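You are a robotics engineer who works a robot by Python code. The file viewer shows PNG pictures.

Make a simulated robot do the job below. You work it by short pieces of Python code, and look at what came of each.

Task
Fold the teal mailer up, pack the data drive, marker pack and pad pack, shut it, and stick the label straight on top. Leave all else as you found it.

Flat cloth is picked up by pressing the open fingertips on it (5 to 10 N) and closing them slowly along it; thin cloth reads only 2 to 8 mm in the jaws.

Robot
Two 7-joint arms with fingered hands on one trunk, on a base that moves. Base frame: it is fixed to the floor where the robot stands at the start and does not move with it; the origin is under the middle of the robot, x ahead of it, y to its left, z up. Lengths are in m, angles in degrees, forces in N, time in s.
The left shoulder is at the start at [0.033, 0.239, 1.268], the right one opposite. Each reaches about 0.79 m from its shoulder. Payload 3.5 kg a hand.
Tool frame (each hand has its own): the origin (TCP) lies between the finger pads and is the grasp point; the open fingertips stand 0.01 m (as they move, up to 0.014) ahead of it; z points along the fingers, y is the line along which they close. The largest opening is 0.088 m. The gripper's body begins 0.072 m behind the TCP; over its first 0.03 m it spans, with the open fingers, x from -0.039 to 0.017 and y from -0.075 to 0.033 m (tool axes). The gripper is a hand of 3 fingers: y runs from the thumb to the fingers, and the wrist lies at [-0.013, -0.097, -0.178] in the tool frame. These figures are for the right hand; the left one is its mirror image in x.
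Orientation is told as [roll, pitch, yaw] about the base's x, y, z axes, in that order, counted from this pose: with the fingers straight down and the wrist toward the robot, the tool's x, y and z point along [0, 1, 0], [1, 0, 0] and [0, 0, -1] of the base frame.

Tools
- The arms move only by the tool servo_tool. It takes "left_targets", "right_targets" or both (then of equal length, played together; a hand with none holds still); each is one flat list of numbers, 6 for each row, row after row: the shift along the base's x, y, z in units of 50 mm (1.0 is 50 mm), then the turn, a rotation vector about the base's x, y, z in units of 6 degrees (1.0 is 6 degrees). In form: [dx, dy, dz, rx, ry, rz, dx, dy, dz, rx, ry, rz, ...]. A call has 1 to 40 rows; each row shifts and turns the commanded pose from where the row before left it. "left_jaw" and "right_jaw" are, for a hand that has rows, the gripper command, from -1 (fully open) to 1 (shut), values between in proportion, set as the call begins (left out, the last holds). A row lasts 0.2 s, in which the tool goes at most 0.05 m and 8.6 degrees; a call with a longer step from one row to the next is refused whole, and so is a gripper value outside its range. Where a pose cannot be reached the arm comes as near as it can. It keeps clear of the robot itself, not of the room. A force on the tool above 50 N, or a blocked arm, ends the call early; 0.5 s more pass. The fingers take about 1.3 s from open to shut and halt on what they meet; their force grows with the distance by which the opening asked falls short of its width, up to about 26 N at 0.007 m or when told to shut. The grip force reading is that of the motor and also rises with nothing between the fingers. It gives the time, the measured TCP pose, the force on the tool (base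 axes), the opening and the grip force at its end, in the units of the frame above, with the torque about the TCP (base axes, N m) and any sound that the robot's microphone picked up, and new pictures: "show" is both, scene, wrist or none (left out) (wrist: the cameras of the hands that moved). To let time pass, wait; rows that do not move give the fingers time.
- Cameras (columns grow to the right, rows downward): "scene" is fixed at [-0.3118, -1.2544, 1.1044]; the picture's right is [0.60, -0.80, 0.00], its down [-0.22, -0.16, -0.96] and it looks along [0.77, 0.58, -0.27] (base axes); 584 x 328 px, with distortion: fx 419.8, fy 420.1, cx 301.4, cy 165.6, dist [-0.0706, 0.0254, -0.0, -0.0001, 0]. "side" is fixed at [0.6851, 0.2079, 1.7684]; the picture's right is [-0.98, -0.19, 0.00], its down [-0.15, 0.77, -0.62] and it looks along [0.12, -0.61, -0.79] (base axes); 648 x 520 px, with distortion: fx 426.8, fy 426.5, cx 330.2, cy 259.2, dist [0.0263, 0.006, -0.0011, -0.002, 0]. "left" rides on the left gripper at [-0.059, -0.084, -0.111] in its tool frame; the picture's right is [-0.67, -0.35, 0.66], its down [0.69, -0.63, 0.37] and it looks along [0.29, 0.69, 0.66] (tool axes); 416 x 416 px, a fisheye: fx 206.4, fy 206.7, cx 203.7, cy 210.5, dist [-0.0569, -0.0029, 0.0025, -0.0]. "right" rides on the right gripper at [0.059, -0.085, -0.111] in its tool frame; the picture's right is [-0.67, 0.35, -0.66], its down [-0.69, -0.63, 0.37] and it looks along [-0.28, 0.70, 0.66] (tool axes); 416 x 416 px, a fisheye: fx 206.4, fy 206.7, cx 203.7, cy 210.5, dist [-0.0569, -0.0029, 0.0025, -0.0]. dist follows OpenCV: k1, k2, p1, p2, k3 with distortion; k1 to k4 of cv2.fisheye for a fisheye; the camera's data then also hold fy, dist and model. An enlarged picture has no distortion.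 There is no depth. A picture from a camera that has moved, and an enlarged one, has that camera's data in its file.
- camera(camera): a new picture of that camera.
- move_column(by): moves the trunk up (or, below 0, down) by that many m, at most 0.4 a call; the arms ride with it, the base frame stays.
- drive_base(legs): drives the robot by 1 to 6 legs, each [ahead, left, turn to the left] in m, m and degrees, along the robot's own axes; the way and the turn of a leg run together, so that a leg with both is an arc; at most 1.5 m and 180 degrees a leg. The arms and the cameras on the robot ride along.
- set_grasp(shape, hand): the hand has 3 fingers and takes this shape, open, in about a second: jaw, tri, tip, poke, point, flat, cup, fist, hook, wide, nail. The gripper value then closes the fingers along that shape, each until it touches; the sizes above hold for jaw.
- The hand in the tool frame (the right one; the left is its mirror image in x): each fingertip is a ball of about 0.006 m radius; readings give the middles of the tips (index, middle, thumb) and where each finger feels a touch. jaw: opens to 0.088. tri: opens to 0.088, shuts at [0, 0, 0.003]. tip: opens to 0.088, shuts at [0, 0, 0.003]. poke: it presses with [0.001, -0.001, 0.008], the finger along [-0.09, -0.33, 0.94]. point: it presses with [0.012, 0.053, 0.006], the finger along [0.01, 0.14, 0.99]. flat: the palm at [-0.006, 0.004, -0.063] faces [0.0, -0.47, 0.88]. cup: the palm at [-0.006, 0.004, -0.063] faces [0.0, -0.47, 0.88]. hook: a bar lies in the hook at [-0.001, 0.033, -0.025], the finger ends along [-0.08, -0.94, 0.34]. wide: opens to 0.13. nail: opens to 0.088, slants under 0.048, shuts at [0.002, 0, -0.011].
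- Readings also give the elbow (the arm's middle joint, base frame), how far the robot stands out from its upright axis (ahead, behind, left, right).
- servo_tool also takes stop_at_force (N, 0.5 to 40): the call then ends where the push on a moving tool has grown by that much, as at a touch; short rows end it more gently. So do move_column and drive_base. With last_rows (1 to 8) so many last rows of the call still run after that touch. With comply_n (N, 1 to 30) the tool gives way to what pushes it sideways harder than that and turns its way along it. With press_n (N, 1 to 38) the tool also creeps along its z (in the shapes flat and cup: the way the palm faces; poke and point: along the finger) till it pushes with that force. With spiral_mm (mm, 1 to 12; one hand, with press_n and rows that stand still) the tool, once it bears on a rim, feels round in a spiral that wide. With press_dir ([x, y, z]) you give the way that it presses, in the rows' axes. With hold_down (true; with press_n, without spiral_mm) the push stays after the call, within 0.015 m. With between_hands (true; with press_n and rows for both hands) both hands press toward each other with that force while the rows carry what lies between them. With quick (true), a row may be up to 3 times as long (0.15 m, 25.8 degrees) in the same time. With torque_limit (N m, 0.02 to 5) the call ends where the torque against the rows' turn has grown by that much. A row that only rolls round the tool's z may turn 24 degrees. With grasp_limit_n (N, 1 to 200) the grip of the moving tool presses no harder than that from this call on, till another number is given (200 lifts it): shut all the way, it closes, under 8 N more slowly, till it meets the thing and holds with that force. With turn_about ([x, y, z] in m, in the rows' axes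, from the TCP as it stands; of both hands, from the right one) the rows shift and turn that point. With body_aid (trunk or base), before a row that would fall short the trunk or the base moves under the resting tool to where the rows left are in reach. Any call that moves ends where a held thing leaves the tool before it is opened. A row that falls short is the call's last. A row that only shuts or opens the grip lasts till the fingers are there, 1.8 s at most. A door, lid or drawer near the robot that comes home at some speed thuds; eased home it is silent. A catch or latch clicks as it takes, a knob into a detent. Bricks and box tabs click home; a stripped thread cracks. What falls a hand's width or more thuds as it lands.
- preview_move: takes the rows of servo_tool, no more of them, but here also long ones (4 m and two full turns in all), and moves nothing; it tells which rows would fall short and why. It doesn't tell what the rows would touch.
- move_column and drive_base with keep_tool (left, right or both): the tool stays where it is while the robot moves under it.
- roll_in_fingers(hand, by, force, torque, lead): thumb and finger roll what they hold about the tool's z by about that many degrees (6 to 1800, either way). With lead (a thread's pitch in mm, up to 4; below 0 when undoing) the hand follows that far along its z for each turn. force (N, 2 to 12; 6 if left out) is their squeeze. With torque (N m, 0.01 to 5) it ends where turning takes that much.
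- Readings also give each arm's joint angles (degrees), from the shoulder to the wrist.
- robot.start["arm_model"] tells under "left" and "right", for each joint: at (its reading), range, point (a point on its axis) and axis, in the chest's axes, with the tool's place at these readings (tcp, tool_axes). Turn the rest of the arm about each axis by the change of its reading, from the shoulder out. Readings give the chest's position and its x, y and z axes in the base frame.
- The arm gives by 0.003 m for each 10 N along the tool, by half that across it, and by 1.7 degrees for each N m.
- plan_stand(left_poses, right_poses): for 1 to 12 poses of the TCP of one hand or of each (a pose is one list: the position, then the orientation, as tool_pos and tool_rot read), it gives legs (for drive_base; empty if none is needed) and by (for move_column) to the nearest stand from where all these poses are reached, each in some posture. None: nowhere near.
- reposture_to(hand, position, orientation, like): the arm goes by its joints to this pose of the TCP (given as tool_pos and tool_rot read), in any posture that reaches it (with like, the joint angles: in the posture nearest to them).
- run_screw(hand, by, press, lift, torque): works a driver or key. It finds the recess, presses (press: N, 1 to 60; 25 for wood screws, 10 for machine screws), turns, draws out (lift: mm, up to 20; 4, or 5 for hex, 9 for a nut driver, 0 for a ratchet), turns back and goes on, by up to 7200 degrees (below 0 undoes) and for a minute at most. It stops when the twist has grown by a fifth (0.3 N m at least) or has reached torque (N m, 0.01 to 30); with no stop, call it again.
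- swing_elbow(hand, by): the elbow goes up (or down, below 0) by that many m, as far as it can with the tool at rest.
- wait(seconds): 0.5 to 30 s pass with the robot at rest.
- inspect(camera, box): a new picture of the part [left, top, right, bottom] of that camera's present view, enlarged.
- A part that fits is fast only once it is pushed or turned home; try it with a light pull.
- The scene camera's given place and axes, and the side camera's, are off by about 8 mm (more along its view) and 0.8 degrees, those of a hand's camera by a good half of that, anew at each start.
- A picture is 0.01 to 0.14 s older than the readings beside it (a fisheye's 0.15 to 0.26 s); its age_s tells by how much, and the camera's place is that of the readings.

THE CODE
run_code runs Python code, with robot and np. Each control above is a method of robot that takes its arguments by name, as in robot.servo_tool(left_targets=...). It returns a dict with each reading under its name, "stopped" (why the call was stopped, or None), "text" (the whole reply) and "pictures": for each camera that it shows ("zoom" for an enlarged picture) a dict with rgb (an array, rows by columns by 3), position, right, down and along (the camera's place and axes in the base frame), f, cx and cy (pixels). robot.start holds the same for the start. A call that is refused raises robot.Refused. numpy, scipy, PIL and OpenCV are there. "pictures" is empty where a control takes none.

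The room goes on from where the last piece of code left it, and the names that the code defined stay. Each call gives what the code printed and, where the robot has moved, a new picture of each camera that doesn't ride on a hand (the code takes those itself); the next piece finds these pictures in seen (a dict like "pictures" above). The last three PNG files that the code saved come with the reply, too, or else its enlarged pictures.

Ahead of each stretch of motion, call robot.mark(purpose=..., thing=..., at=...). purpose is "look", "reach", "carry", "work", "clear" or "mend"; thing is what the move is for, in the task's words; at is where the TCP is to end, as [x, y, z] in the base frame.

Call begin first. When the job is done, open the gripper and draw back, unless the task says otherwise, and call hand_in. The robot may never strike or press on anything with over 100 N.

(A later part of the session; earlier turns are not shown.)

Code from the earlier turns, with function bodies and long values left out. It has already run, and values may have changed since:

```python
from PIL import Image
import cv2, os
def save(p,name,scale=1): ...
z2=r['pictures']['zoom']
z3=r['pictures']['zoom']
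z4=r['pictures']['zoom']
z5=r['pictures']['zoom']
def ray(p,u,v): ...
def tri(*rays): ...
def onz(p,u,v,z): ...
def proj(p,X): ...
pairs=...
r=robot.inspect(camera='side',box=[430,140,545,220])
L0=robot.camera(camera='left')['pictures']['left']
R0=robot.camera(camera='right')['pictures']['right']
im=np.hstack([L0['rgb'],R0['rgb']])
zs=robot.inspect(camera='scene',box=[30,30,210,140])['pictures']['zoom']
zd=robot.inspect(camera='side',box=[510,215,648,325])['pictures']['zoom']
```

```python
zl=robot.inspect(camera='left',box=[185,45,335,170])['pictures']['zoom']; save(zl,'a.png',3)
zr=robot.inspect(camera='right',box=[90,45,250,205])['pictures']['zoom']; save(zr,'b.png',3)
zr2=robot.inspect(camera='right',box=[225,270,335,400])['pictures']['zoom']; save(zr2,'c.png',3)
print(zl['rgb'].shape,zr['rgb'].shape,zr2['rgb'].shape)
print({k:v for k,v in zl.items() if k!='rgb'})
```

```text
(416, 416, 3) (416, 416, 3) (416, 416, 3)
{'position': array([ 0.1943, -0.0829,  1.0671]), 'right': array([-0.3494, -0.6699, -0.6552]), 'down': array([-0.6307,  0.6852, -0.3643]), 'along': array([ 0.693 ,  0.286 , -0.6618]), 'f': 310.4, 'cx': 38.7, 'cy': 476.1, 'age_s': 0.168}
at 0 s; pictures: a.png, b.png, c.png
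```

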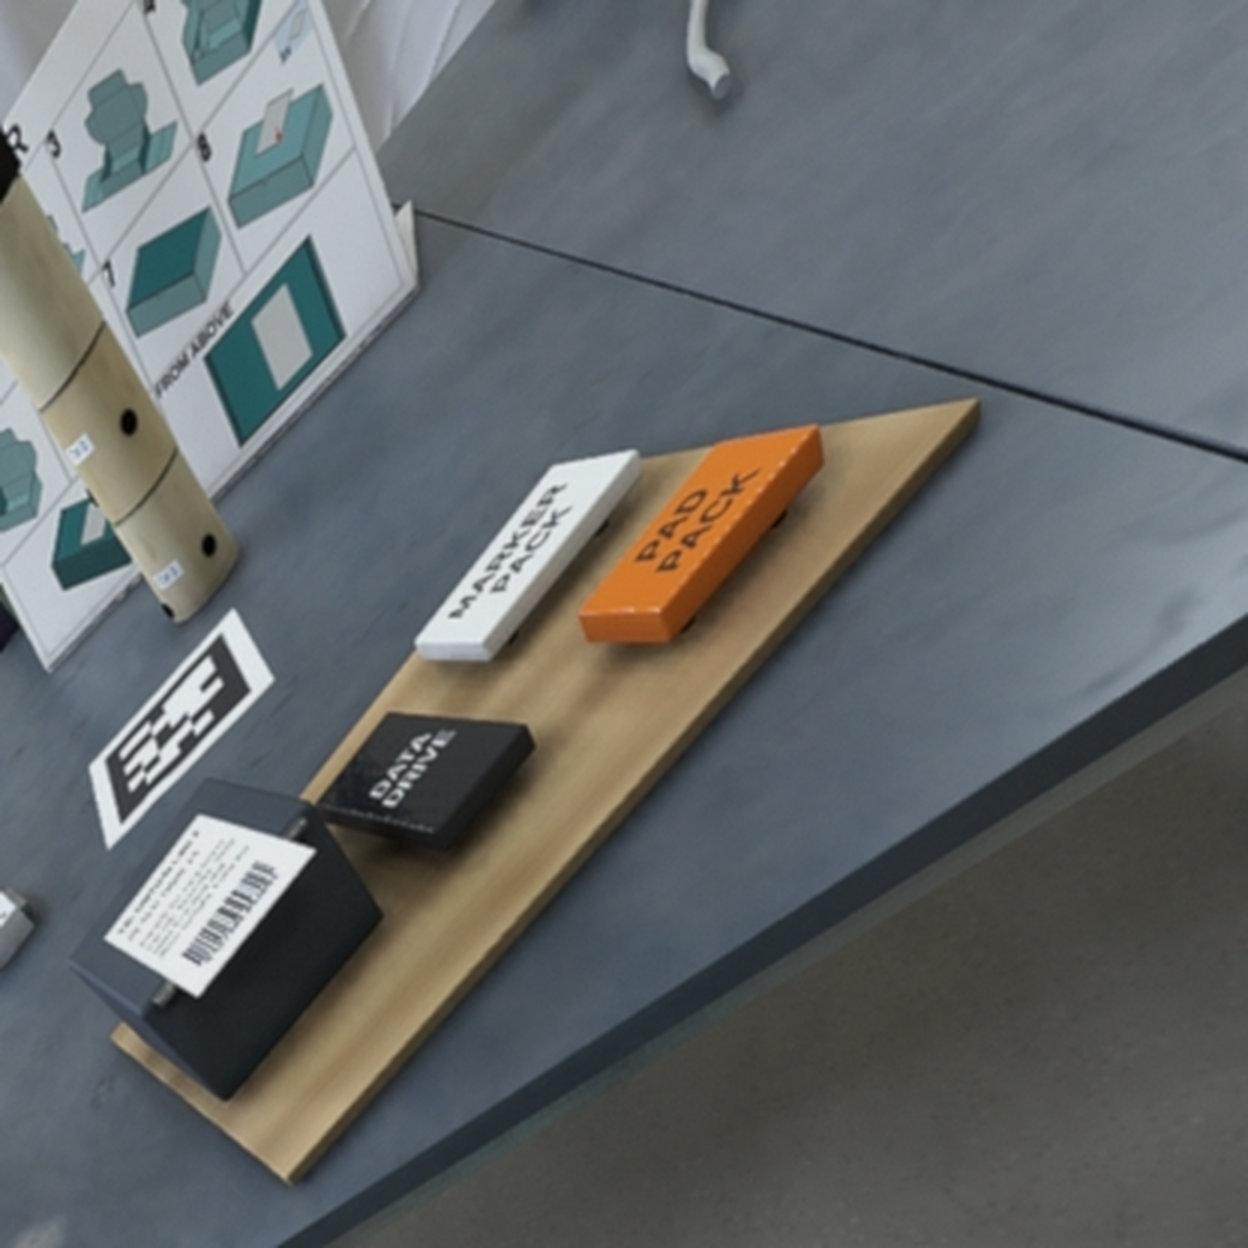

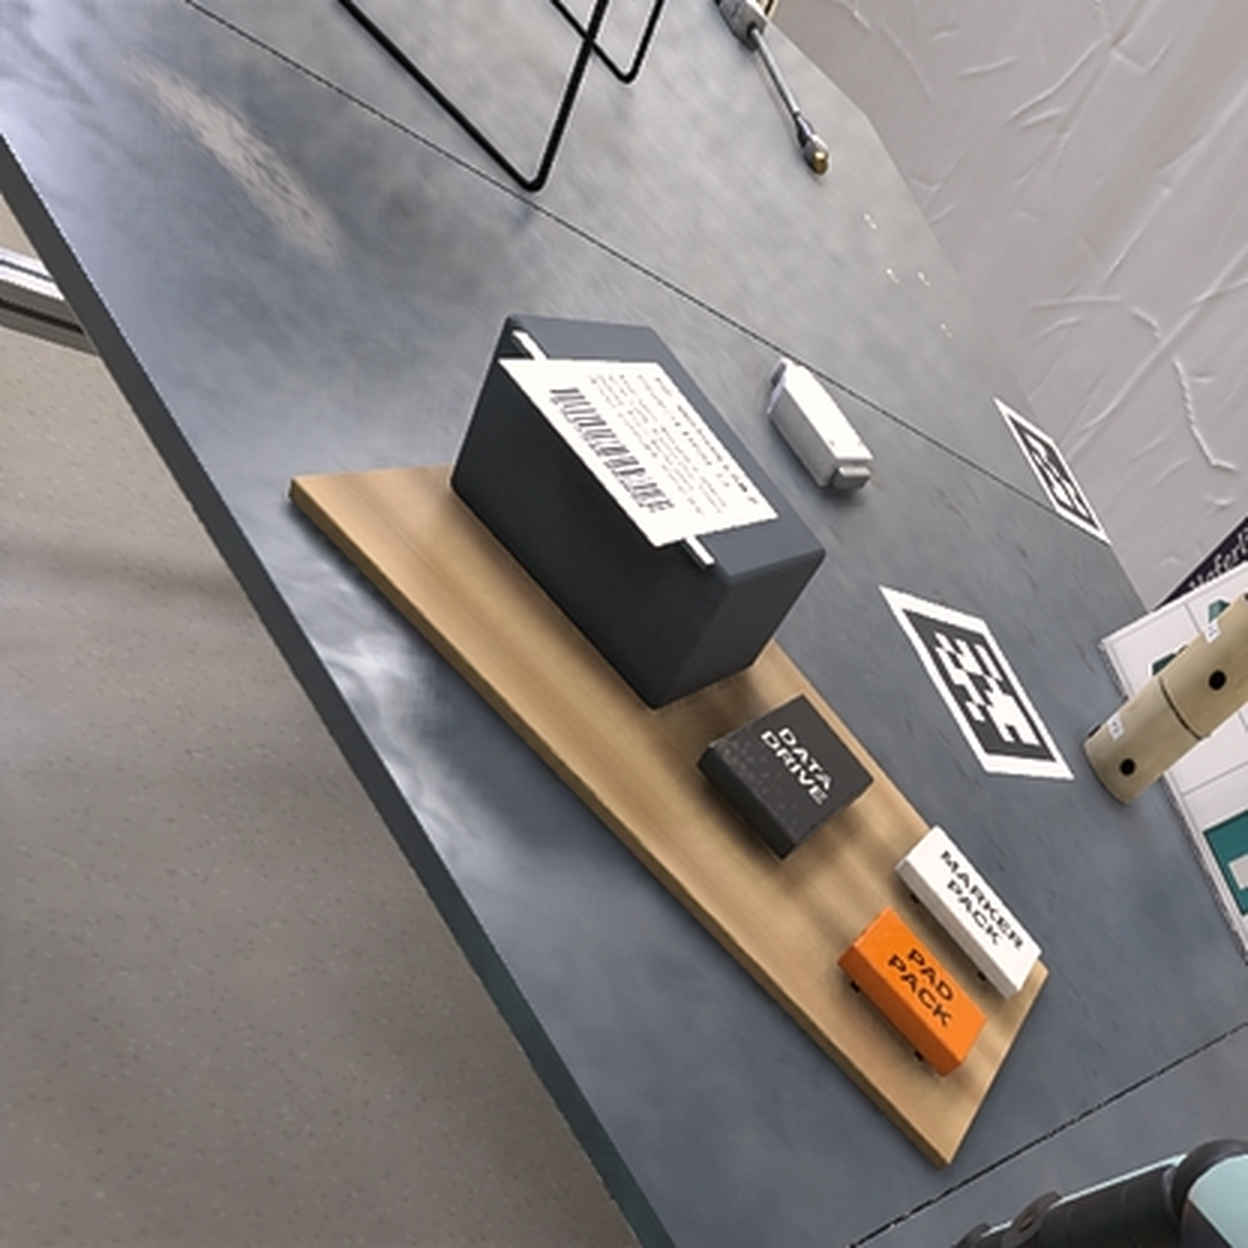

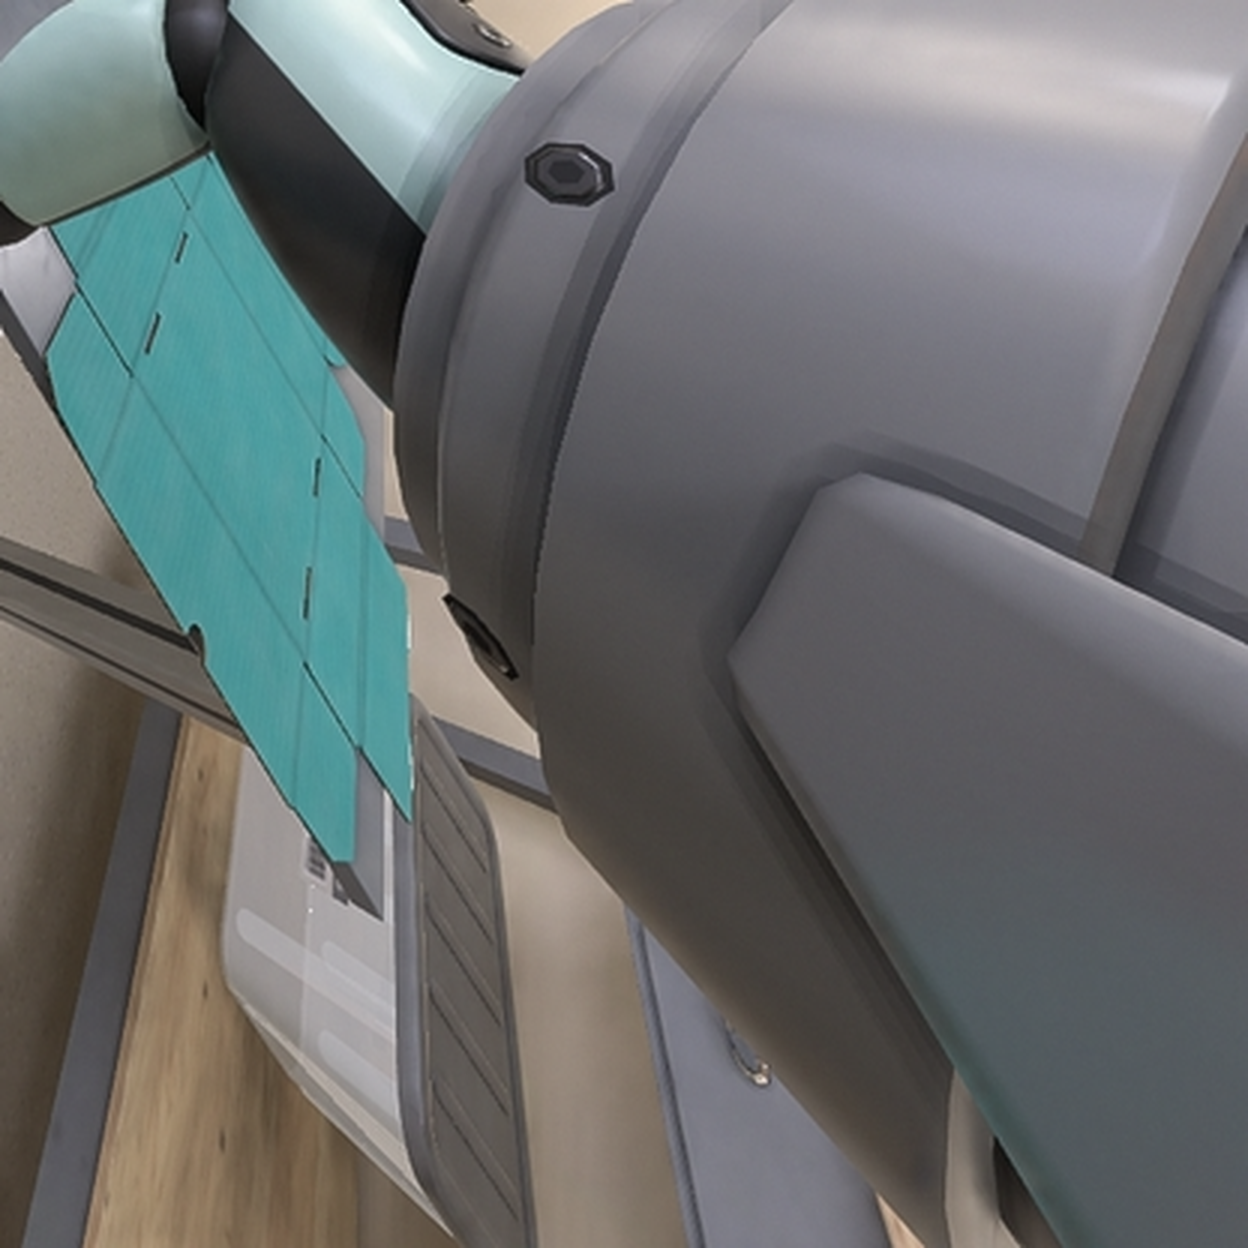

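```python
from scipy.spatial.transform import Rotation as Rot
from scipy.optimize import least_squares
R0m=np.array([[0,1,0],[1,0,0],[0,0,-1.]]).T
def rpy2R(rpy): return Rot.from_euler('xyz',rpy,degrees=True).as_matrix()@R0m
def R2rpy(R): return Rot.from_matrix(R@R0m.T).as_euler('xyz',degrees=True)
S0=robot.start
def tips_world(r,h):
    return np.array(r[h+'_tool_pos'])+np.array(r[h+'_fingertips'])@rpy2R(r[h+'_tool_rot']).T
CAL={c:np.zeros(6) for c in ['scene','side','left','right']}
def cal(p,c,x=None):
    x=CAL[c] if x is None else x
    M=np.stack([p['right'],p['down'],p['along']],1).astype(float)
    U,_,Vt=np.linalg.svd(M); M=U@Vt
    q=dict(p); q['position']=np.array(p['position'])+M@x[:3]
    M2=M@Rot.from_rotvec(x[3:]).as_matrix()
    q['right'],q['down'],q['along']=M2[:,0],M2[:,1],M2[:,2]
    return q
OBS=[]
def ob(name,p,c,U,V,s=1,sig=1.5): OBS.append((name,p,c,(U+.5)/s-.5,(V+.5)/s-.5,sig/s))
for n,a in dict(bNL=(721,752),bNR=(734,98),bFR=(357,55),bFL=(253,687),lNL=(655,622),lNR=(661,467),lFR=(429,436),lFL=(411,588),tNR=(64,201)).items(): ob(n,z3,'side',*a,1.5)
for n,a in dict(bNL=(61,366),bNR=(732,504),bFR=(1066,385),lNR=(292,209),lFR=(481,167),tNL=(871,249),tNR=(1040,304),tFL=(1113,218)).items(): ob(n,z5,'scene',*a,2,2.5)
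for n,a in dict(bNL=(289,1176),bNR=(977,399),bFL=(110,1036),lNL=(197,997),lNR=(316,850),lFR=(199,814),lFL=(105,938),tNR=(274,680),tFR=(234,608),tFL=(89,767),tNL=(108,848)).items(): ob(n,zl,'left',*a,3,2.5)
for n,a in dict(bNL=(294,477),bNR=(946,1158),bFR=(1047,968),lNL=(498,360),lNR=(656,546),lFR=(777,517),lFL=(655,364),tNL=(880,586),tNR=(985,770),tFR=(1075,779),tFL=(985,620)).items(): ob(n,zr,'right',*a,3,2.5)
for n,a in dict(baseFL=(133,375),baseFR=(304,662),baseBL=(189,208),baseBR=(322,436),RinF=(411,822),tableC=(383,918)).items(): ob(n,zr2,'right',*a,3,3)
for n,a in dict(tFR=(221,294),tNL=(231,367),tFL=(181,338)).items(): ob(n,S0['pictures']['side'],'side',*a,1,0.8)
for k,(a,b) in pairs.items():
    ob(k,z2,'side',*a,1,1.2); ob(k,z4,'scene',*b,2,2)
KNOWN={}
tr=tips_world(S0,'right'); tl=tips_world(S0,'left')
KNOWN.update(ri=tr[0],rm=tr[1],rt=tr[2],lt=tl[2])
ob('rt',zs,'scene',760,594,2,4); ob('rm',zs,'scene',985,567,2,4); ob('ri',zs,'scene',957,560,2,4); ob('lt',zs,'scene',261,454,2,4)
ob('rt',zd,'side',596,762,2,6); ob('ri',zd,'side',172,718,2,6); ob('rm',zd,'side',160,675,2,8)
ob('lt',L0,'left',495,605,2,5); ob('rt',R0,'right',333,632,2,5)
PLANE={**{k:0.003 for k in pairs if k!='tableC'},'tableC':0,'tNR':0.0003,'tNL':0.0003,'tFR':0.0003,'tFL':0.0003}
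ZT=0.757; ZT_sig=0.05
def bundle(verbose=True):
    global ZT
    names=sorted({o[0] for o in OBS if o[0] not in KNOWN}); cams=list(CAL)
    X0=[tri(*[ray(cal(o[1],o[2]),o[3],o[4]) for o in OBS if o[0]==n])[0] for n in names]
    x0=np.concatenate([np.concatenate([CAL[c] for c in cams]),[ZT],np.ravel(X0)])
    def res(x):
        P=dict(zip(names,x[25:].reshape(-1,3))); P.update(KNOWN); out=[]; cache={}
        for n,p,c,u,v,s in OBS:
            if id(p) not in cache: cache[id(p)]=cal(p,c,x[6*cams.index(c):6*cams.index(c)+6])
            out+=list((proj(cache[id(p)],P[n])[0]-[u,v])/s)
        for i,c in enumerate(cams):
            k=1 if i<2 else 0.55
            out+=list(x[6*i:6*i+3]/(np.array([.006,.006,.01])*k))+list(x[6*i+3:6*i+6]/(np.radians(.6)*k))
        for n,h in PLANE.items():
            if n in P: out.append((P[n][2]-x[24]-h)/0.0005)
        out.append((x[24]-ZT)/ZT_sig)
        return np.array(out)
    s=least_squares(res,x0,loss='soft_l1',x_scale=0.01)
    for i,c in enumerate(cams): CAL[c]=s.x[6*i:6*i+6]
    ZT=s.x[24]; P=dict(zip(names,s.x[25:].reshape(-1,3)))
    if verbose:
        for c in cams: print(c,CAL[c][:3],np.degrees(CAL[c][3:]))
        r=res(s.x)[:2*len(OBS)].reshape(-1,2); print('ZT',ZT,'rms',np.sqrt((r**2).mean()))
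        print([(o[0],o[2],rr.round(1)) for o,rr in zip(OBS,r) if np.abs(rr).max()>2])
    return P
P=bundle()
for k in P: print(k,P[k])
```

```text
scene [ 0.0068 -0.0036  0.0043] [ 0.1547  0.4171 -0.1855]
side [-0.0009  0.0028  0.0057] [-0.2378  0.5461  0.3921]
left [-0.0042  0.0003 -0.0063] [ 0.1875 -0.2575  0.0976]
right [ 0.0016 -0.0022 -0.0009] [ 0.017  -0.0216 -0.2175]
ZT 0.7583813690636042 rms 0.3694384782064405
[]
LinB [ 0.5337 -0.6741  0.7613]
LinF [ 0.4003 -0.6281  0.7615]
RinB [ 0.3588 -1.1736  0.7614]
RinF [ 0.2258 -1.1268  0.7613]
bFL [ 0.7834 -0.0798  0.7675]
bFR [ 0.7996 -0.4589  0.7673]
bNL [ 0.5543 -0.0912  0.7673]
bNR [ 0.5714 -0.469   0.7676]
baseBL [ 0.4926 -0.8168  0.7613]
baseBR [ 0.4135 -1.0358  0.7615]
baseFL [ 0.3451 -0.7638  0.7615]
baseFR [ 0.2672 -0.9847  0.7613]
lFL [ 0.7123 -0.1155  0.8433]
lFR [ 0.7157 -0.1915  0.8436]
lNL [ 0.5981 -0.1204  0.8426]
lNR [ 0.6015 -0.1966  0.8426]
lidBL [ 0.5563 -0.8461  0.7614]
lidBR [ 0.4837 -1.0525  0.7615]
tFL [ 1.1548 -0.2342  0.7587]
tFR [ 1.101  -0.3859  0.7587]
tNL [ 1.0039 -0.1829  0.7587]
tNR [ 0.9507 -0.3329  0.7586]
tableC [ 0.1794 -1.0773  0.7583]
at 0 s; pictures: none, as the robot has not moved
```

```python
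C0=(P['baseFL']+P['baseFR']+P['baseBL']+P['baseBR'])/4
vv=(P['LinB']-P['RinB'])+(P['LinF']-P['RinF']); yaw0=np.degrees(np.arctan2(-vv[0],vv[1])); print(C0,yaw0)
def Rz(a): return Rot.from_euler('z',a,degrees=True).as_matrix()
from PIL import ImageDraw
def rectify(p,c,C,yaw,z,ur,vr,res=0.0005,grid=0.02,name=None):
    # picture up = +u, picture left = +v
    us=np.arange(ur[1],ur[0],-res); vs=np.arange(vr[1],vr[0],-res)
    U,V=np.meshgrid(us,vs,indexing='ij')
    X=np.stack([U,V,0*U],-1).reshape(-1,3)@Rz(yaw).T+np.array([C[0],C[1],z])
    q=cal(p,c)
    px=proj(q,X).reshape(U.shape+(2,)).astype(np.float32)
    im=cv2.remap(np.asarray(p['rgb']).astype(np.uint8),px[...,0],px[...,1],cv2.INTER_CUBIC)
    im=Image.fromarray(im); d=ImageDraw.Draw(im)
    if grid:
        for u in np.arange(np.ceil(ur[0]/grid)*grid,ur[1],grid):
            y=(ur[1]-u)/res; d.text((2,y-5),'%d'%round(u*1000),fill=(255,255,0))
            for v in np.arange(np.ceil(vr[0]/grid)*grid,vr[1],grid):
                x=(vr[1]-v)/res; d.line([(x-2,y),(x+2,y)],fill=(255,255,0)); d.line([(x,y-2),(x,y+2)],fill=(255,255,0))
        for v in np.arange(np.ceil(vr[0]/grid)*grid,vr[1],grid):
            d.text(((vr[1]-v)/res-10,2),'%d'%round(v*1000),fill=(255,255,0))
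    if name: im.save(name)
    return im
rectify(z2,'side',C0,yaw0,0.7614,(-0.18,0.42),(-0.3,0.3),name='a.png')
rectify(S0['pictures']['side'],'side',C0,yaw0,0.7584,(-0.4,0.9),(-0.4,1.2),res=0.00125,grid=0.1,name='b.png')
for k in P: print(k,(P[k]-C0)@Rz(yaw0))
```

```text
[ 0.3796 -0.9003  0.7614] -19.28747354107177
LinB [ 0.0707  0.2644 -0.0001]
LinF [-0.0704  0.2638  0.0001]
RinB [ 0.0707 -0.2648 -0.    ]
RinF [-0.0704 -0.2646 -0.0001]
bFL [0.1101 0.9078 0.0061]
bFR [0.2506 0.5554 0.0059]
bNL [-0.1023  0.8213  0.0059]
bNR [0.0386 0.4705 0.0062]
baseBL [ 0.0791  0.1161 -0.0001]
baseBR [ 0.0768 -0.1167  0.0001]
baseFL [-0.0776  0.1174  0.0001]
baseFR [-0.0782 -0.1168 -0.0001]
lFL [0.0548 0.8506 0.0819]
lFR [0.0831 0.78   0.0822]
lNL [-0.0513  0.8083  0.0812]
lNR [-0.023   0.7374  0.0812]
lidBL [ 0.1489  0.1095 -0.    ]
lidBR [ 0.1485 -0.1093  0.0001]
tFL [ 0.5117  0.8847 -0.0027]
tFR [ 0.511   0.7238 -0.0027]
tNL [ 0.3522  0.8833 -0.0027]
tNR [ 0.3516  0.7242 -0.0028]
tableC [-0.1305 -0.2332 -0.0031]
at 0 s; pictures: a.png, b.png
```

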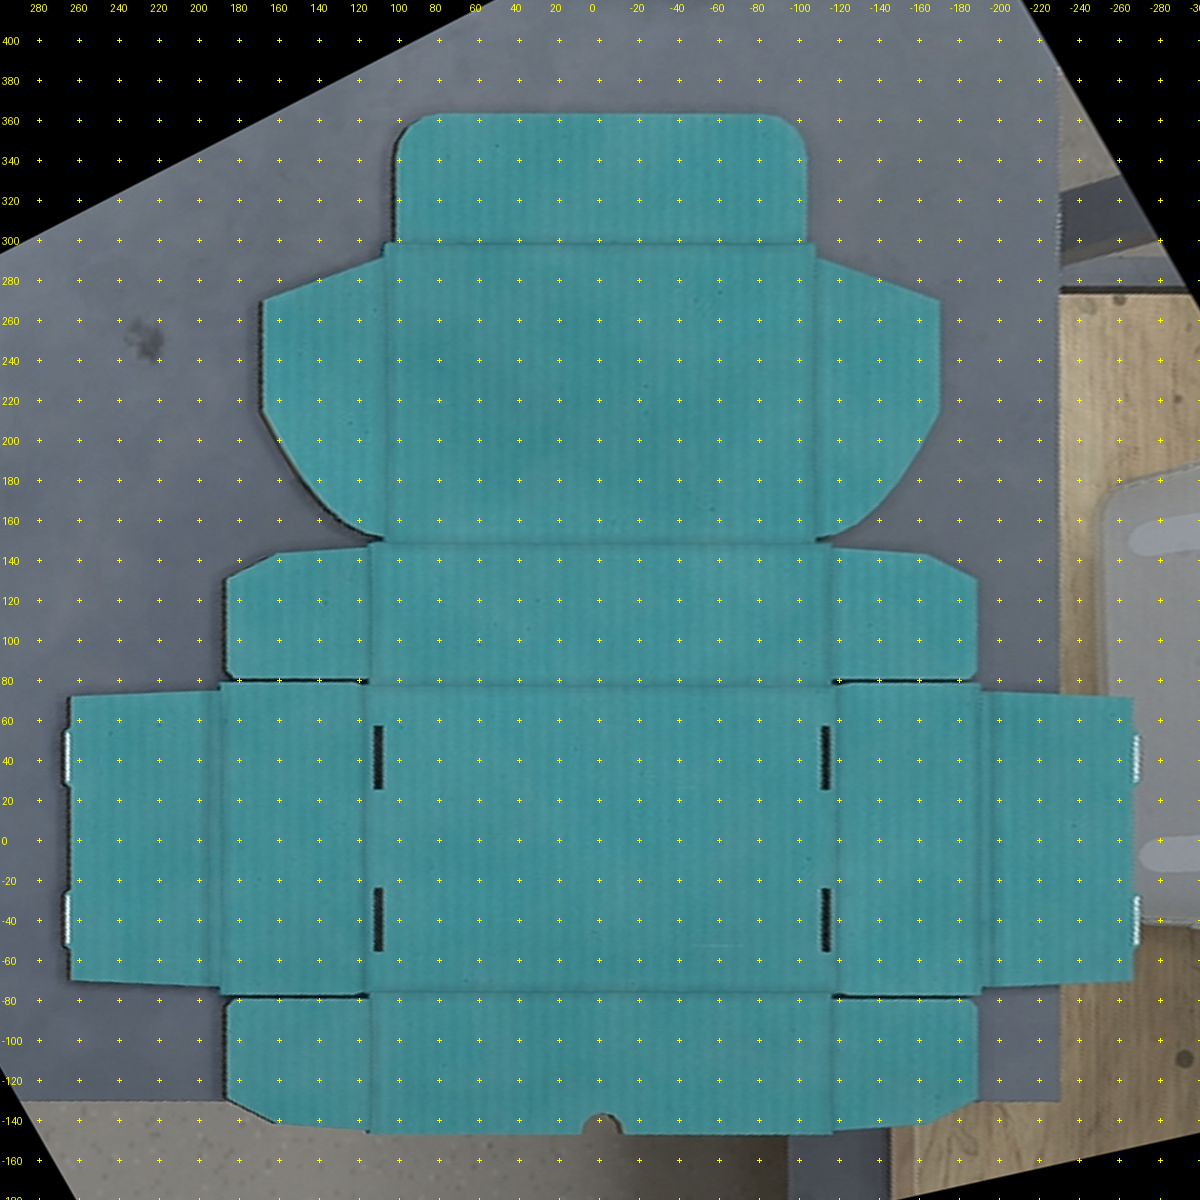

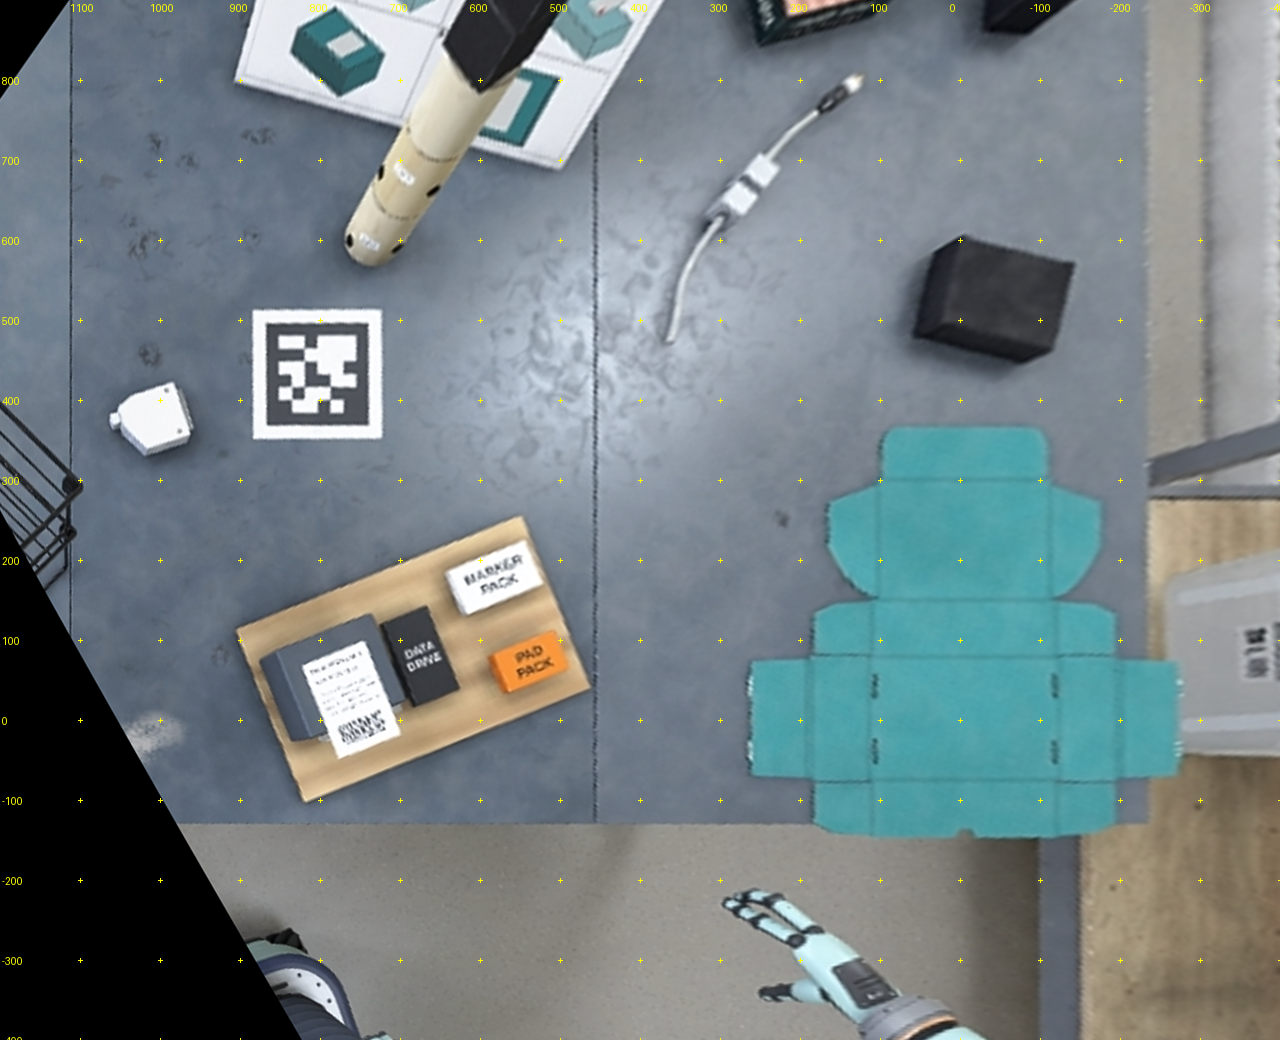

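```python
AM=S0['arm_model']
def rodr(a,t):
    K=np.array([[0,-a[2],a[1]],[a[2],0,-a[0]],[-a[1],a[0],0]]); return np.eye(3)+np.sin(t)*K+(1-np.cos(t))*K@K
ARM={}
for h in ['left','right']:
    m=AM[h]; ax=np.array(m['axis']); ax/=np.linalg.norm(ax,axis=1)[:,None]
    U,_,Vt=np.linalg.svd(np.array(m['tool_axes']).T)
    ARM[h]=dict(at=np.array(m['at']),rng=np.array(m['range']),pt=np.array(m['point']),ax=ax,tcp=np.array(m['tcp']),R=U@Vt)
def fk(h,q):
    m=ARM[h]; R=np.eye(3); t=np.zeros(3); pts=[];axs=[]
    d=np.radians(np.array(q)-m['at'])
    for i in range(7):
        pts.append(R@m['pt'][i]+t); axs.append(R@m['ax'][i])
        Ri=rodr(m['ax'][i],d[i]); t=t+R@(m['pt'][i]-Ri@m['pt'][i]); R=R@Ri
    return R@m['tcp']+t,R@m['R'],np.array(pts),np.array(axs)
def ik(h,p,Rt,q0,it=60,qref=None):
    m=ARM[h]; q=np.array(q0,float); lo,hi=m['rng'].T; mid=(lo+hi)/2 if qref is None else np.array(qref); half=(hi-lo)/2
    for k in range(it):
        x,R,pts,axs=fk(h,q)
        e=np.concatenate([p-x,0.2*Rot.from_matrix(Rt@R.T).as_rotvec()])
        J=np.concatenate([np.cross(axs,x-pts),0.2*axs],1).T
        Ji=J.T@np.linalg.inv(J@J.T+1e-4*np.eye(6))
        g=-((q-mid)/half)**5*0.15 if k<it-8 else np.zeros(7)
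        dq=Ji@e+(np.eye(7)-Ji@J)@g
        s=np.abs(dq).max(); dq*=min(1,0.3/max(s,1e-9))
        q=np.clip(q+np.degrees(dq),lo,hi)
    x,R,pts,axs=fk(h,q)
    err=np.linalg.norm(p-x)+0.2*np.linalg.norm(Rot.from_matrix(Rt@R.T).as_rotvec())
    return q,err,min((q-lo).min(),(hi-q).min()),pts
for h in ARM:
    x,R,pts,axs=fk(h,ARM[h]['at']); print(h,np.linalg.norm(np.diff(pts,axis=0),axis=1),(pts-x)@R)
    x,R,pts,axs=fk(h,np.zeros(7)); print(x,R,pts,axs,sep='\n')
zt=robot.inspect(camera='right',box=[195,185,255,240])['pictures']['zoom']; save(zt,'a.png',2)
zt=robot.inspect(camera='scene',box=[135,85,205,140])['pictures']['zoom']; save(zt,'b.png',2)
save(R0,'c.png',2)
```

```text
left [0.0674 0.0903 0.2127 0.0959 0.1944 0.0549] [[ 0.1962 -0.2577 -0.3078]
 [ 0.2625 -0.2457 -0.311 ]
 [ 0.2748 -0.1952 -0.2372]
 [ 0.2754 -0.0712 -0.0643]
 [ 0.1824 -0.068  -0.0874]
 [ 0.0127 -0.0968 -0.1779]
 [ 0.0127 -0.0637 -0.134 ]]
[ 0.0097  0.2285 -0.7865]
[[ 0.0001  0.7991 -0.6012]
 [ 1.     -0.0012 -0.0014]
 [-0.0018 -0.6012 -0.7991]]
[[ 0.0389  0.1751  0.0009]
 [ 0.0389  0.2425  0.0007]
 [ 0.039   0.2424 -0.0896]
 [ 0.068   0.242  -0.3003]
 [ 0.0391  0.2418 -0.3918]
 [ 0.0393  0.2416 -0.5862]
 [ 0.0393  0.2415 -0.6412]]
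[[ 0.0002 -0.9558 -0.2939]
 [ 1.     -0.0001  0.0007]
 [-0.0007  0.0017  1.    ]
 [-0.0001 -1.      0.0018]
 [-0.0008  0.0018  1.    ]
 [-0.0005 -0.8651  0.5017]
 [-0.0008  0.0017  1.    ]]
right [0.0674 0.0903 0.2128 0.0959 0.1944 0.0549] [[ 0.2499 -0.2611 -0.3293]
 [ 0.184  -0.2742 -0.3346]
 [ 0.0957 -0.2834 -0.351 ]
 [-0.1163 -0.2841 -0.3695]
 [-0.1007 -0.2171 -0.3027]
 [-0.0127 -0.0969 -0.1778]
 [-0.0127 -0.0638 -0.1339]]
[ 0.0099 -0.227  -0.7857]
[[-0.      0.7992 -0.6011]
 [ 1.     -0.001  -0.0014]
 [-0.0017 -0.6011 -0.7992]]
[[ 0.0389 -0.1709  0.0014]
 [ 0.0389 -0.2383  0.0015]
 [ 0.0389 -0.2384 -0.0887]
 [ 0.068  -0.2389 -0.2995]
 [ 0.0392 -0.239  -0.3909]
 [ 0.0393 -0.2393 -0.5854]
 [ 0.0394 -0.2395 -0.6403]]
[[-0.0003 -0.9548  0.2971]
 [-1.      0.     -0.0009]
 [ 0.0009 -0.0018 -1.    ]
 [ 0.0001 -1.      0.0017]
 [ 0.0008 -0.0017 -1.    ]
 [ 0.0005 -0.8668 -0.4987]
 [ 0.0009 -0.0017 -1.    ]]
at 0 s; pictures: a.png, b.png, c.png
```

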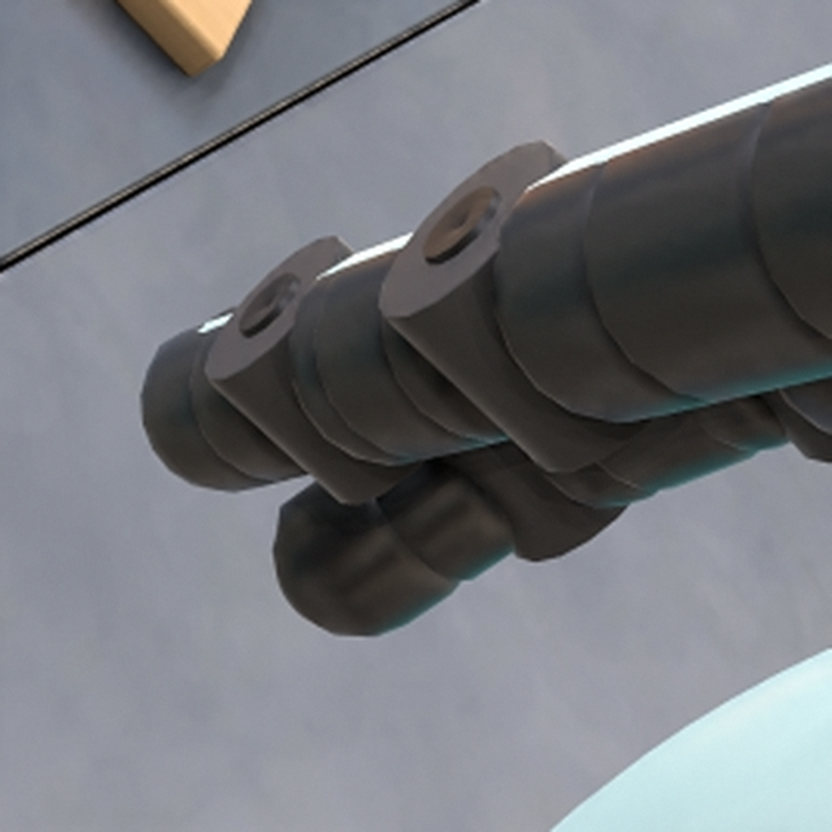

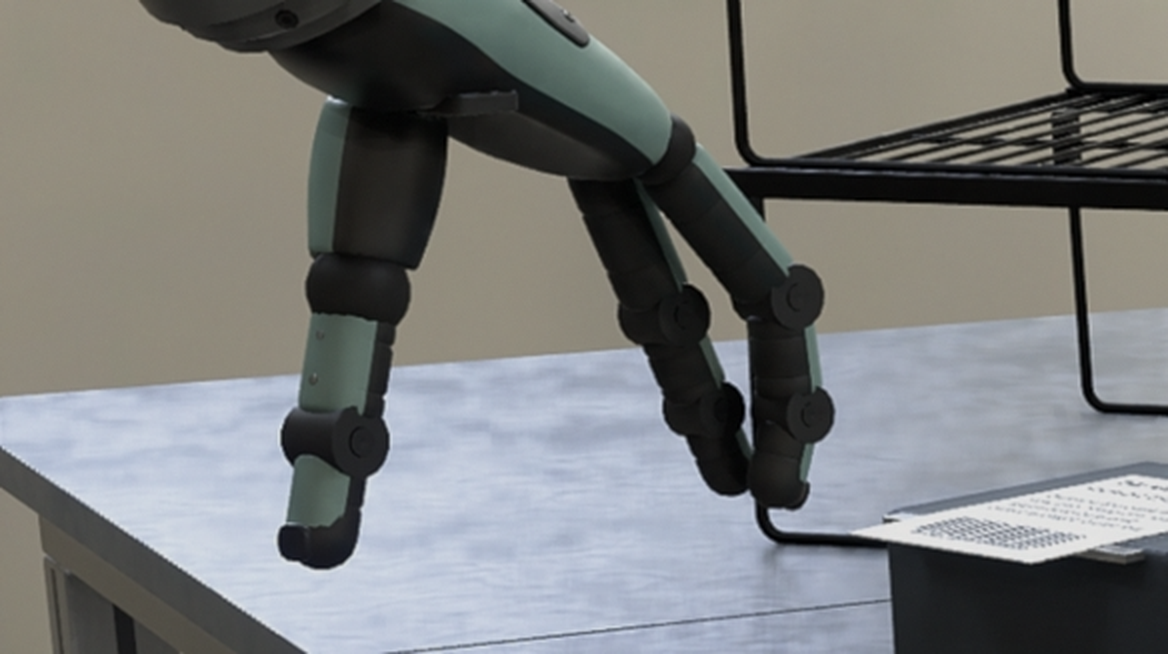

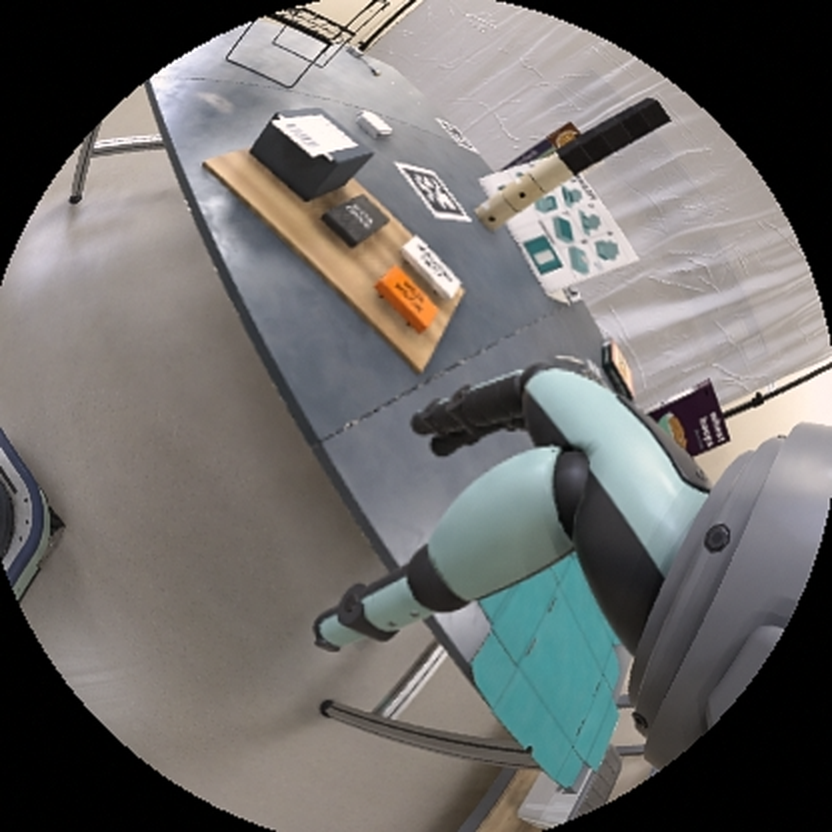

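```python
W0=C0+Rz(yaw0)@np.array([0.0008,-0.001,0]); W0[2]=ZT
YW=yaw0
def Rx(a): return Rot.from_euler('x',a,degrees=True).as_matrix()
def Ry(a): return Rot.from_euler('y',a,degrees=True).as_matrix()
def ori(head,tilt=0,roll=0): return Rz(head)@Rx(roll)@Ry(-tilt)@R0m     # in the box frame
def ori_zy(z,y):
    z=np.array(z,float); z/=np.linalg.norm(z); y=np.array(y,float); y=y-z*(y@z); y/=np.linalg.norm(y)
    return np.stack([np.cross(y,z),y,z],1)
BOX=dict(o=W0+Rz(YW)@np.array([-0.079,-0.088,0]),yaw=YW)
def B2w(p): return BOX['o']+Rz(BOX['yaw'])@(np.array(p,float)/1000)
def w2B(p): return (np.array(p,float)-BOX['o'])@Rz(BOX['yaw'])*1000
def pose(pmm,Rb,off=(0,0,0)):
    R=Rz(BOX['yaw'])@Rb; return B2w(pmm)-R@(np.array(off,float)/1000),R
def pl(ps): return [float(v) for v in list(ps[0])+list(R2rpy(ps[1]))]
TH=(0,-50,1); FG=(-2,50,2.5)
RP=[pose((-135,-60,-10),ori(45,50),TH),pose((-40,-60,55),ori(45,50),TH),
    pose((250,-145,-10),ori_zy((0.35,1,0),(1,0,-1)),FG),pose((-10,-140,150),ori_zy((0,1,0),(1,0,0)),FG),
    pose((95,-170,35),ori(70,40)),pose((-60,-250,-10),ori(55,50),TH),pose((0,-112,35),ori(90,0))]
LP=[pose((79+5,88+38,6),ori(-50)),pose((5,38,6),ori(-50))]
r=robot.plan_stand(left_poses=[pl(p) for p in LP],right_poses=[pl(p) for p in RP]); print(r)
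```

```text
{'stopped': None, 'text': 'legs: [[0.075, -0.75, 0.0]]\nby: -0.1', 'legs': [[0.075, -0.75, 0.0]], 'by': -0.1, 'pictures': {}}
at 0 s; pictures: scene, side
```

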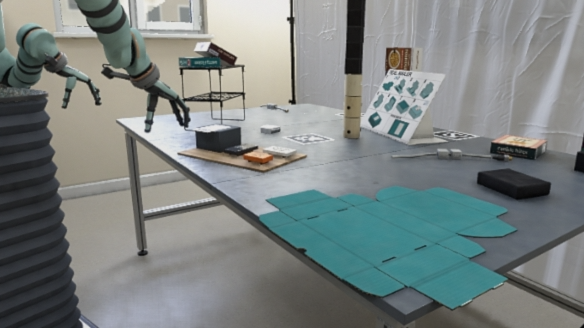

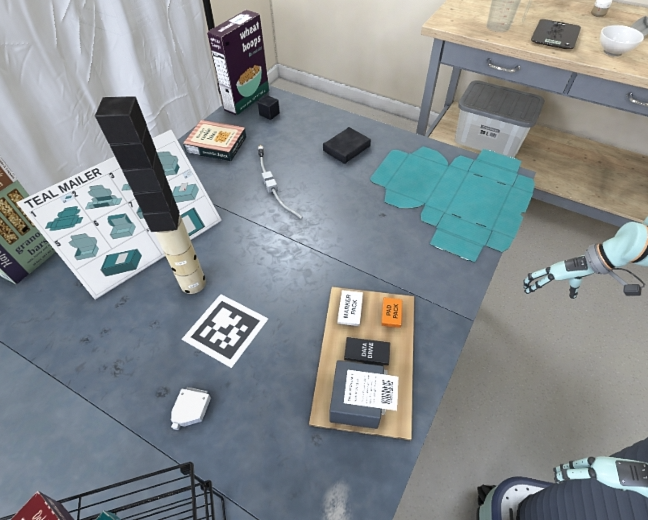

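```python
def chest_for(u,v,hd,dz,fwd=0,pitch=-2.1):
    o=W0+Rz(YW)@np.array([u,v,0]); R=Rz(YW+hd)
    return np.array([o[0],o[1],0])+R@np.array([-0.02+fwd,0,1.264+dz]), R@Ry(pitch)
SEED={'right':[[20,30,0,90,0,-40,0],[20,30,0,90,0,40,0],[20,30,0,90,90,-60,-90],[20,30,0,90,-90,-60,90],[20,30,0,90,90,60,-90],[20,30,0,90,-90,60,90]]}
SEED['left']=SEED['right']
def best_ik(h,ps,ch):
    p=(ps[0]-ch[0])@ch[1]; R=ch[1].T@ps[1]; out=[]
    for s in SEED[h]:
        q,e,m,pts=ik(h,p,R,s,it=40); out.append((e>0.002,-m,q,e,pts))
    out.sort(key=lambda t:(t[0],t[1] if not t[0] else t[3])); return out[0]
for st in [(-0.50,-0.10,0,-0.15),(-0.48,-0.18,10,-0.15),(-0.50,-0.18,10,-0.22),(-0.46,-0.22,20,-0.15)]:
    ch=chest_for(*st); print(st)
    for h,PS in (('right',RP),('left',LP)):
        for ps in PS:
            b=best_ik(h,ps,ch); w=b[4][5]
            print('  ',h,'err %.3f margin %.0f'%(b[3],-b[1]),b[2].round(),'wrist',w.round(2),'elbow',b[4][3].round(2))
```

```text
(-0.5, -0.1, 0, -0.15)
   right err 0.000 margin 23 [ -25.   15.  -29.  121. -112.   24.  103.] wrist [ 0.19 -0.18 -0.29] elbow [-0.07 -0.3  -0.27]
   right err 0.000 margin 25 [ -10.    3.  -17.  119. -137.   44.  120.] wrist [ 0.28 -0.18 -0.23] elbow [ 0.01 -0.25 -0.3 ]
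   right err 0.000 margin 25 [ 34.   2.  20.  52.  70. -63.  74.] wrist [ 0.52 -0.27 -0.29] elbow [ 0.24 -0.24 -0.23]
   right err 0.000 margin 23 [-13.  19.  -1. 121. 107. -56.  40.] wrist [ 0.28 -0.31 -0.23] elbow [-0.   -0.34 -0.28]
   right err 0.000 margin 69 [ 44.  52. -69.  71. -18.  48.  52.] wrist [ 0.47 -0.34 -0.26] elbow [ 0.24 -0.43 -0.12]
   right err 0.000 margin 42 [-12.  30.  -2. 102. -80.  59.  76.] wrist [ 0.28 -0.38 -0.3 ] elbow [ 0.   -0.39 -0.26]
   right err 0.000 margin 47 [ 33.  35. -36.  97. 103. -91. -19.] wrist [ 0.45 -0.2  -0.16] elbow [ 0.23 -0.38 -0.2 ]
   left err 0.000 margin 55 [ 32.  34. -35.  89.  76. -73.   6.] wrist [ 0.47  0.22 -0.19] elbow [ 0.23  0.38 -0.2 ]
   left err 0.000 margin 39 [ 20.  17. -31. 105.  59. -90.  20.] wrist [ 0.39  0.13 -0.19] elbow [ 0.17  0.31 -0.26]
(-0.48, -0.18, 10, -0.15)
   right err 0.000 margin 23 [ -36.    2.  -33.  121. -121.   19.   99.] wrist [ 0.15 -0.12 -0.29] elbow [-0.12 -0.22 -0.26]
   right err 0.000 margin 21 [-16.   2. -27. 123.  37. -32. -22.] wrist [ 0.24 -0.14 -0.23] elbow [-0.02 -0.24 -0.3 ]
   right err 0.000 margin 39 [  45.   46.  -73.   75.  -22.   -7. -133.] wrist [ 0.46 -0.27 -0.28] elbow [ 0.25 -0.41 -0.14]
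   right err 0.000 margin 12 [-25.   9.  -4. 132.  91. -51.  41.] wrist [ 0.21 -0.27 -0.22] elbow [-0.07 -0.28 -0.28]
   right err 0.000 margin 54 [ 10.  34. -16.  90. -90.  54.  93.] wrist [ 0.4  -0.33 -0.26] elbow [ 0.12 -0.4  -0.24]
   right err 0.000 margin 29 [-26.  15.   4. 115. 116. -58. -68.] wrist [ 0.21 -0.34 -0.29] elbow [-0.08 -0.31 -0.27]
   right err 0.000 margin 36 [ 26.  34. -34. 108.  92. -90.  -5.] wrist [ 0.4  -0.19 -0.16] elbow [ 0.2  -0.38 -0.22]
   left err 0.000 margin 61 [ 41.  38. -47.  82.  89. -64.  -7.] wrist [ 0.49  0.22 -0.19] elbow [ 0.26  0.39 -0.16]
   left err 0.000 margin 41 [ 22.  20. -30. 103.  69. -90.   9.] wrist [ 0.4   0.15 -0.19] elbow [ 0.18  0.32 -0.26]
(-0.5, -0.18, 10, -0.22)
   right err 0.000 margin 12 [ -38.  -10.  -30.  132. -148.   39.  109.] wrist [ 0.17 -0.12 -0.22] elbow [-0.11 -0.16 -0.25]
   right err 0.000 margin 13 [ -5.   4. -25. 131.  29. -47.   1.] wrist [ 0.27 -0.14 -0.16] elbow [ 0.04 -0.25 -0.3 ]
   right err 0.000 margin 39 [  58.   53.  -83.   82.   -8.   -9. -133.] wrist [ 0.48 -0.27 -0.21] elbow [ 0.28 -0.42 -0.08]
   right err 0.000 margin 4 [-15.   8.   0. 140.  81. -61.  65.] wrist [ 0.23 -0.27 -0.16] elbow [-0.02 -0.28 -0.29]
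   right err 0.000 margin 49 [ 14.  27.  -3.  95. 109. -70. -39.] wrist [ 0.42 -0.34 -0.19] elbow [ 0.15 -0.37 -0.25]
   right err 0.000 margin 19 [-22.  31.  -0. 125. -92.  42. 103.] wrist [ 0.23 -0.35 -0.23] elbow [-0.05 -0.39 -0.25]
   right err 0.000 margin 35 [ 37.  40. -35. 109. 102. -92.   2.] wrist [ 0.42 -0.19 -0.09] elbow [ 0.24 -0.4  -0.17]
   left err 0.000 margin 60 [ 46.  37. -40.  83.  93. -77.  -1.] wrist [ 0.51  0.22 -0.12] elbow [ 0.28  0.38 -0.14]
   left err 0.000 margin 39 [ 32.  25. -31. 105.  79. -96.  20.] wrist [ 0.42  0.14 -0.12] elbow [ 0.23  0.34 -0.22]
(-0.46, -0.22, 20, -0.15)
   right err 0.000 margin 23 [-40.   2. -38. 121.  50.  -4. -65.] wrist [ 0.12 -0.1  -0.29] elbow [-0.14 -0.21 -0.25]
   right err 0.000 margin 17 [-25.  -3. -27. 127.  23. -28. -19.] wrist [ 0.21 -0.13 -0.23] elbow [-0.06 -0.2  -0.28]
   right err 0.000 margin 46 [  37.   56.  -71.   90.  -19.  -22. -126.] wrist [ 0.4  -0.3  -0.28] elbow [ 0.21 -0.45 -0.13]
   right err 0.000 margin 6 [-37.   9.  -9. 138.  82. -38.  36.] wrist [ 0.16 -0.25 -0.22] elbow [-0.13 -0.27 -0.25]
   right err 0.000 margin 41 [ -4.  24.  -0. 103. 104. -60. -49.] wrist [ 0.33 -0.35 -0.26] elbow [ 0.05 -0.36 -0.27]
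   right err 0.000 margin 21 [-39.  11.   3. 123. 115. -50. -77.] wrist [ 0.14 -0.33 -0.29] elbow [-0.14 -0.28 -0.24]
   right err 0.000 margin 26 [ 18.  36. -30. 118.  85. -90.   6.] wrist [ 0.36 -0.21 -0.16] elbow [ 0.16 -0.4  -0.23]
   left err 0.000 margin 55 [ 49.  32. -53.  72.  97. -64. -18.] wrist [ 0.52  0.18 -0.19] elbow [ 0.29  0.35 -0.15]
   left err 0.000 margin 45 [ 35.  29. -47.  99.  77. -75.   6.] wrist [ 0.41  0.12 -0.19] elbow [ 0.24  0.35 -0.21]
at 0 s; pictures: none, as the robot has not moved
```

```python
ST=dict(S0)
def upd(r,show=True):
    ST.update({k:v for k,v in r.items() if k not in('pictures',)})
    if show: print(r['text'])
    return r
def leg_to(u,v,hd=0):
    x,y,h=ST['robot x, y, heading']; t=W0+Rz(YW)@np.array([u,v,0]); dth=YW+hd-h
    d=Rz(-h-dth/2)@np.array([t[0]-x,t[1]-y,0]); k=np.sinc(np.radians(dth/2)/np.pi)
    return [float(d[0]/k),float(d[1]/k),float(dth)]
lg=leg_to(-0.505,-0.09); print(lg)
robot.mark(purpose='reach',thing='teal mailer',at=[float(v) for v in B2w((84,126,10))])
r=upd(robot.drive_base(legs=[lg]))
x,y,h=ST['robot x, y, heading']; print((np.array([x,y,0])-W0)@Rz(YW),h-YW)
```

```text
[0.009883512516495824, -0.8311193554396183, -19.38747354107177]
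t: 4.4
left_tool_pos: [0.1221, -0.9381, 0.9557]
left_tool_rot: [0.1, 0.1, -19.8]
left_force: [0.1, -0.3, 0.0]
left_ft_torque: [0.01, 0.0, 0.02]
left_width: 0.0879
left_gripper_force: 0.1
left_shape: jaw
left_fingertips: [[-0.0051, 0.0499, 0.0019], [0.009, 0.0497, 0.004], [-0.0002, -0.0501, 0.0008]]
left_joint angles: [36.1, 11.3, -69.8, 125.8, 106.7, 161.4, -172.4]
left_elbow: [0.1499, -0.6509, 1.0202]
right_tool_pos: [-0.0104, -1.3151, 0.9325]
right_tool_rot: [0.3, 0.1, -19.7]
right_force: [0.2, -0.3, -1.4]
right_ft_torque: [0.01, 0.02, 0.02]
right_width: 0.0877
right_gripper_force: 0.1
right_shape: jaw
right_fingertips: [[0.0046, 0.049, 0.0018], [-0.0096, 0.0503, 0.0026], [0.0006, -0.05, 0.0012]]
right_joint angles: [-41.8, 98.1, -1.0, 128.7, 27.2, -32.4, 85.0]
right_elbow: [-0.3176, -1.3259, 1.3031]
trunk travel left (down, up): [-0.34, 0.115]
robot x, y, heading: [-0.1303, -0.8166, -19.8]
stands out: [0.347, 0.23, 0.318, 0.609]
chest position: [-0.1528, -0.8183, 1.264]
chest axes: [[0.9407, -0.3372, -0.0372], [0.3376, 0.9413, 0.0042], [0.0336, -0.0165, 0.9993]]
[-0.5097 -0.0884 -0.7584] -0.5125264589282317
at 4 s; pictures: scene, side
```

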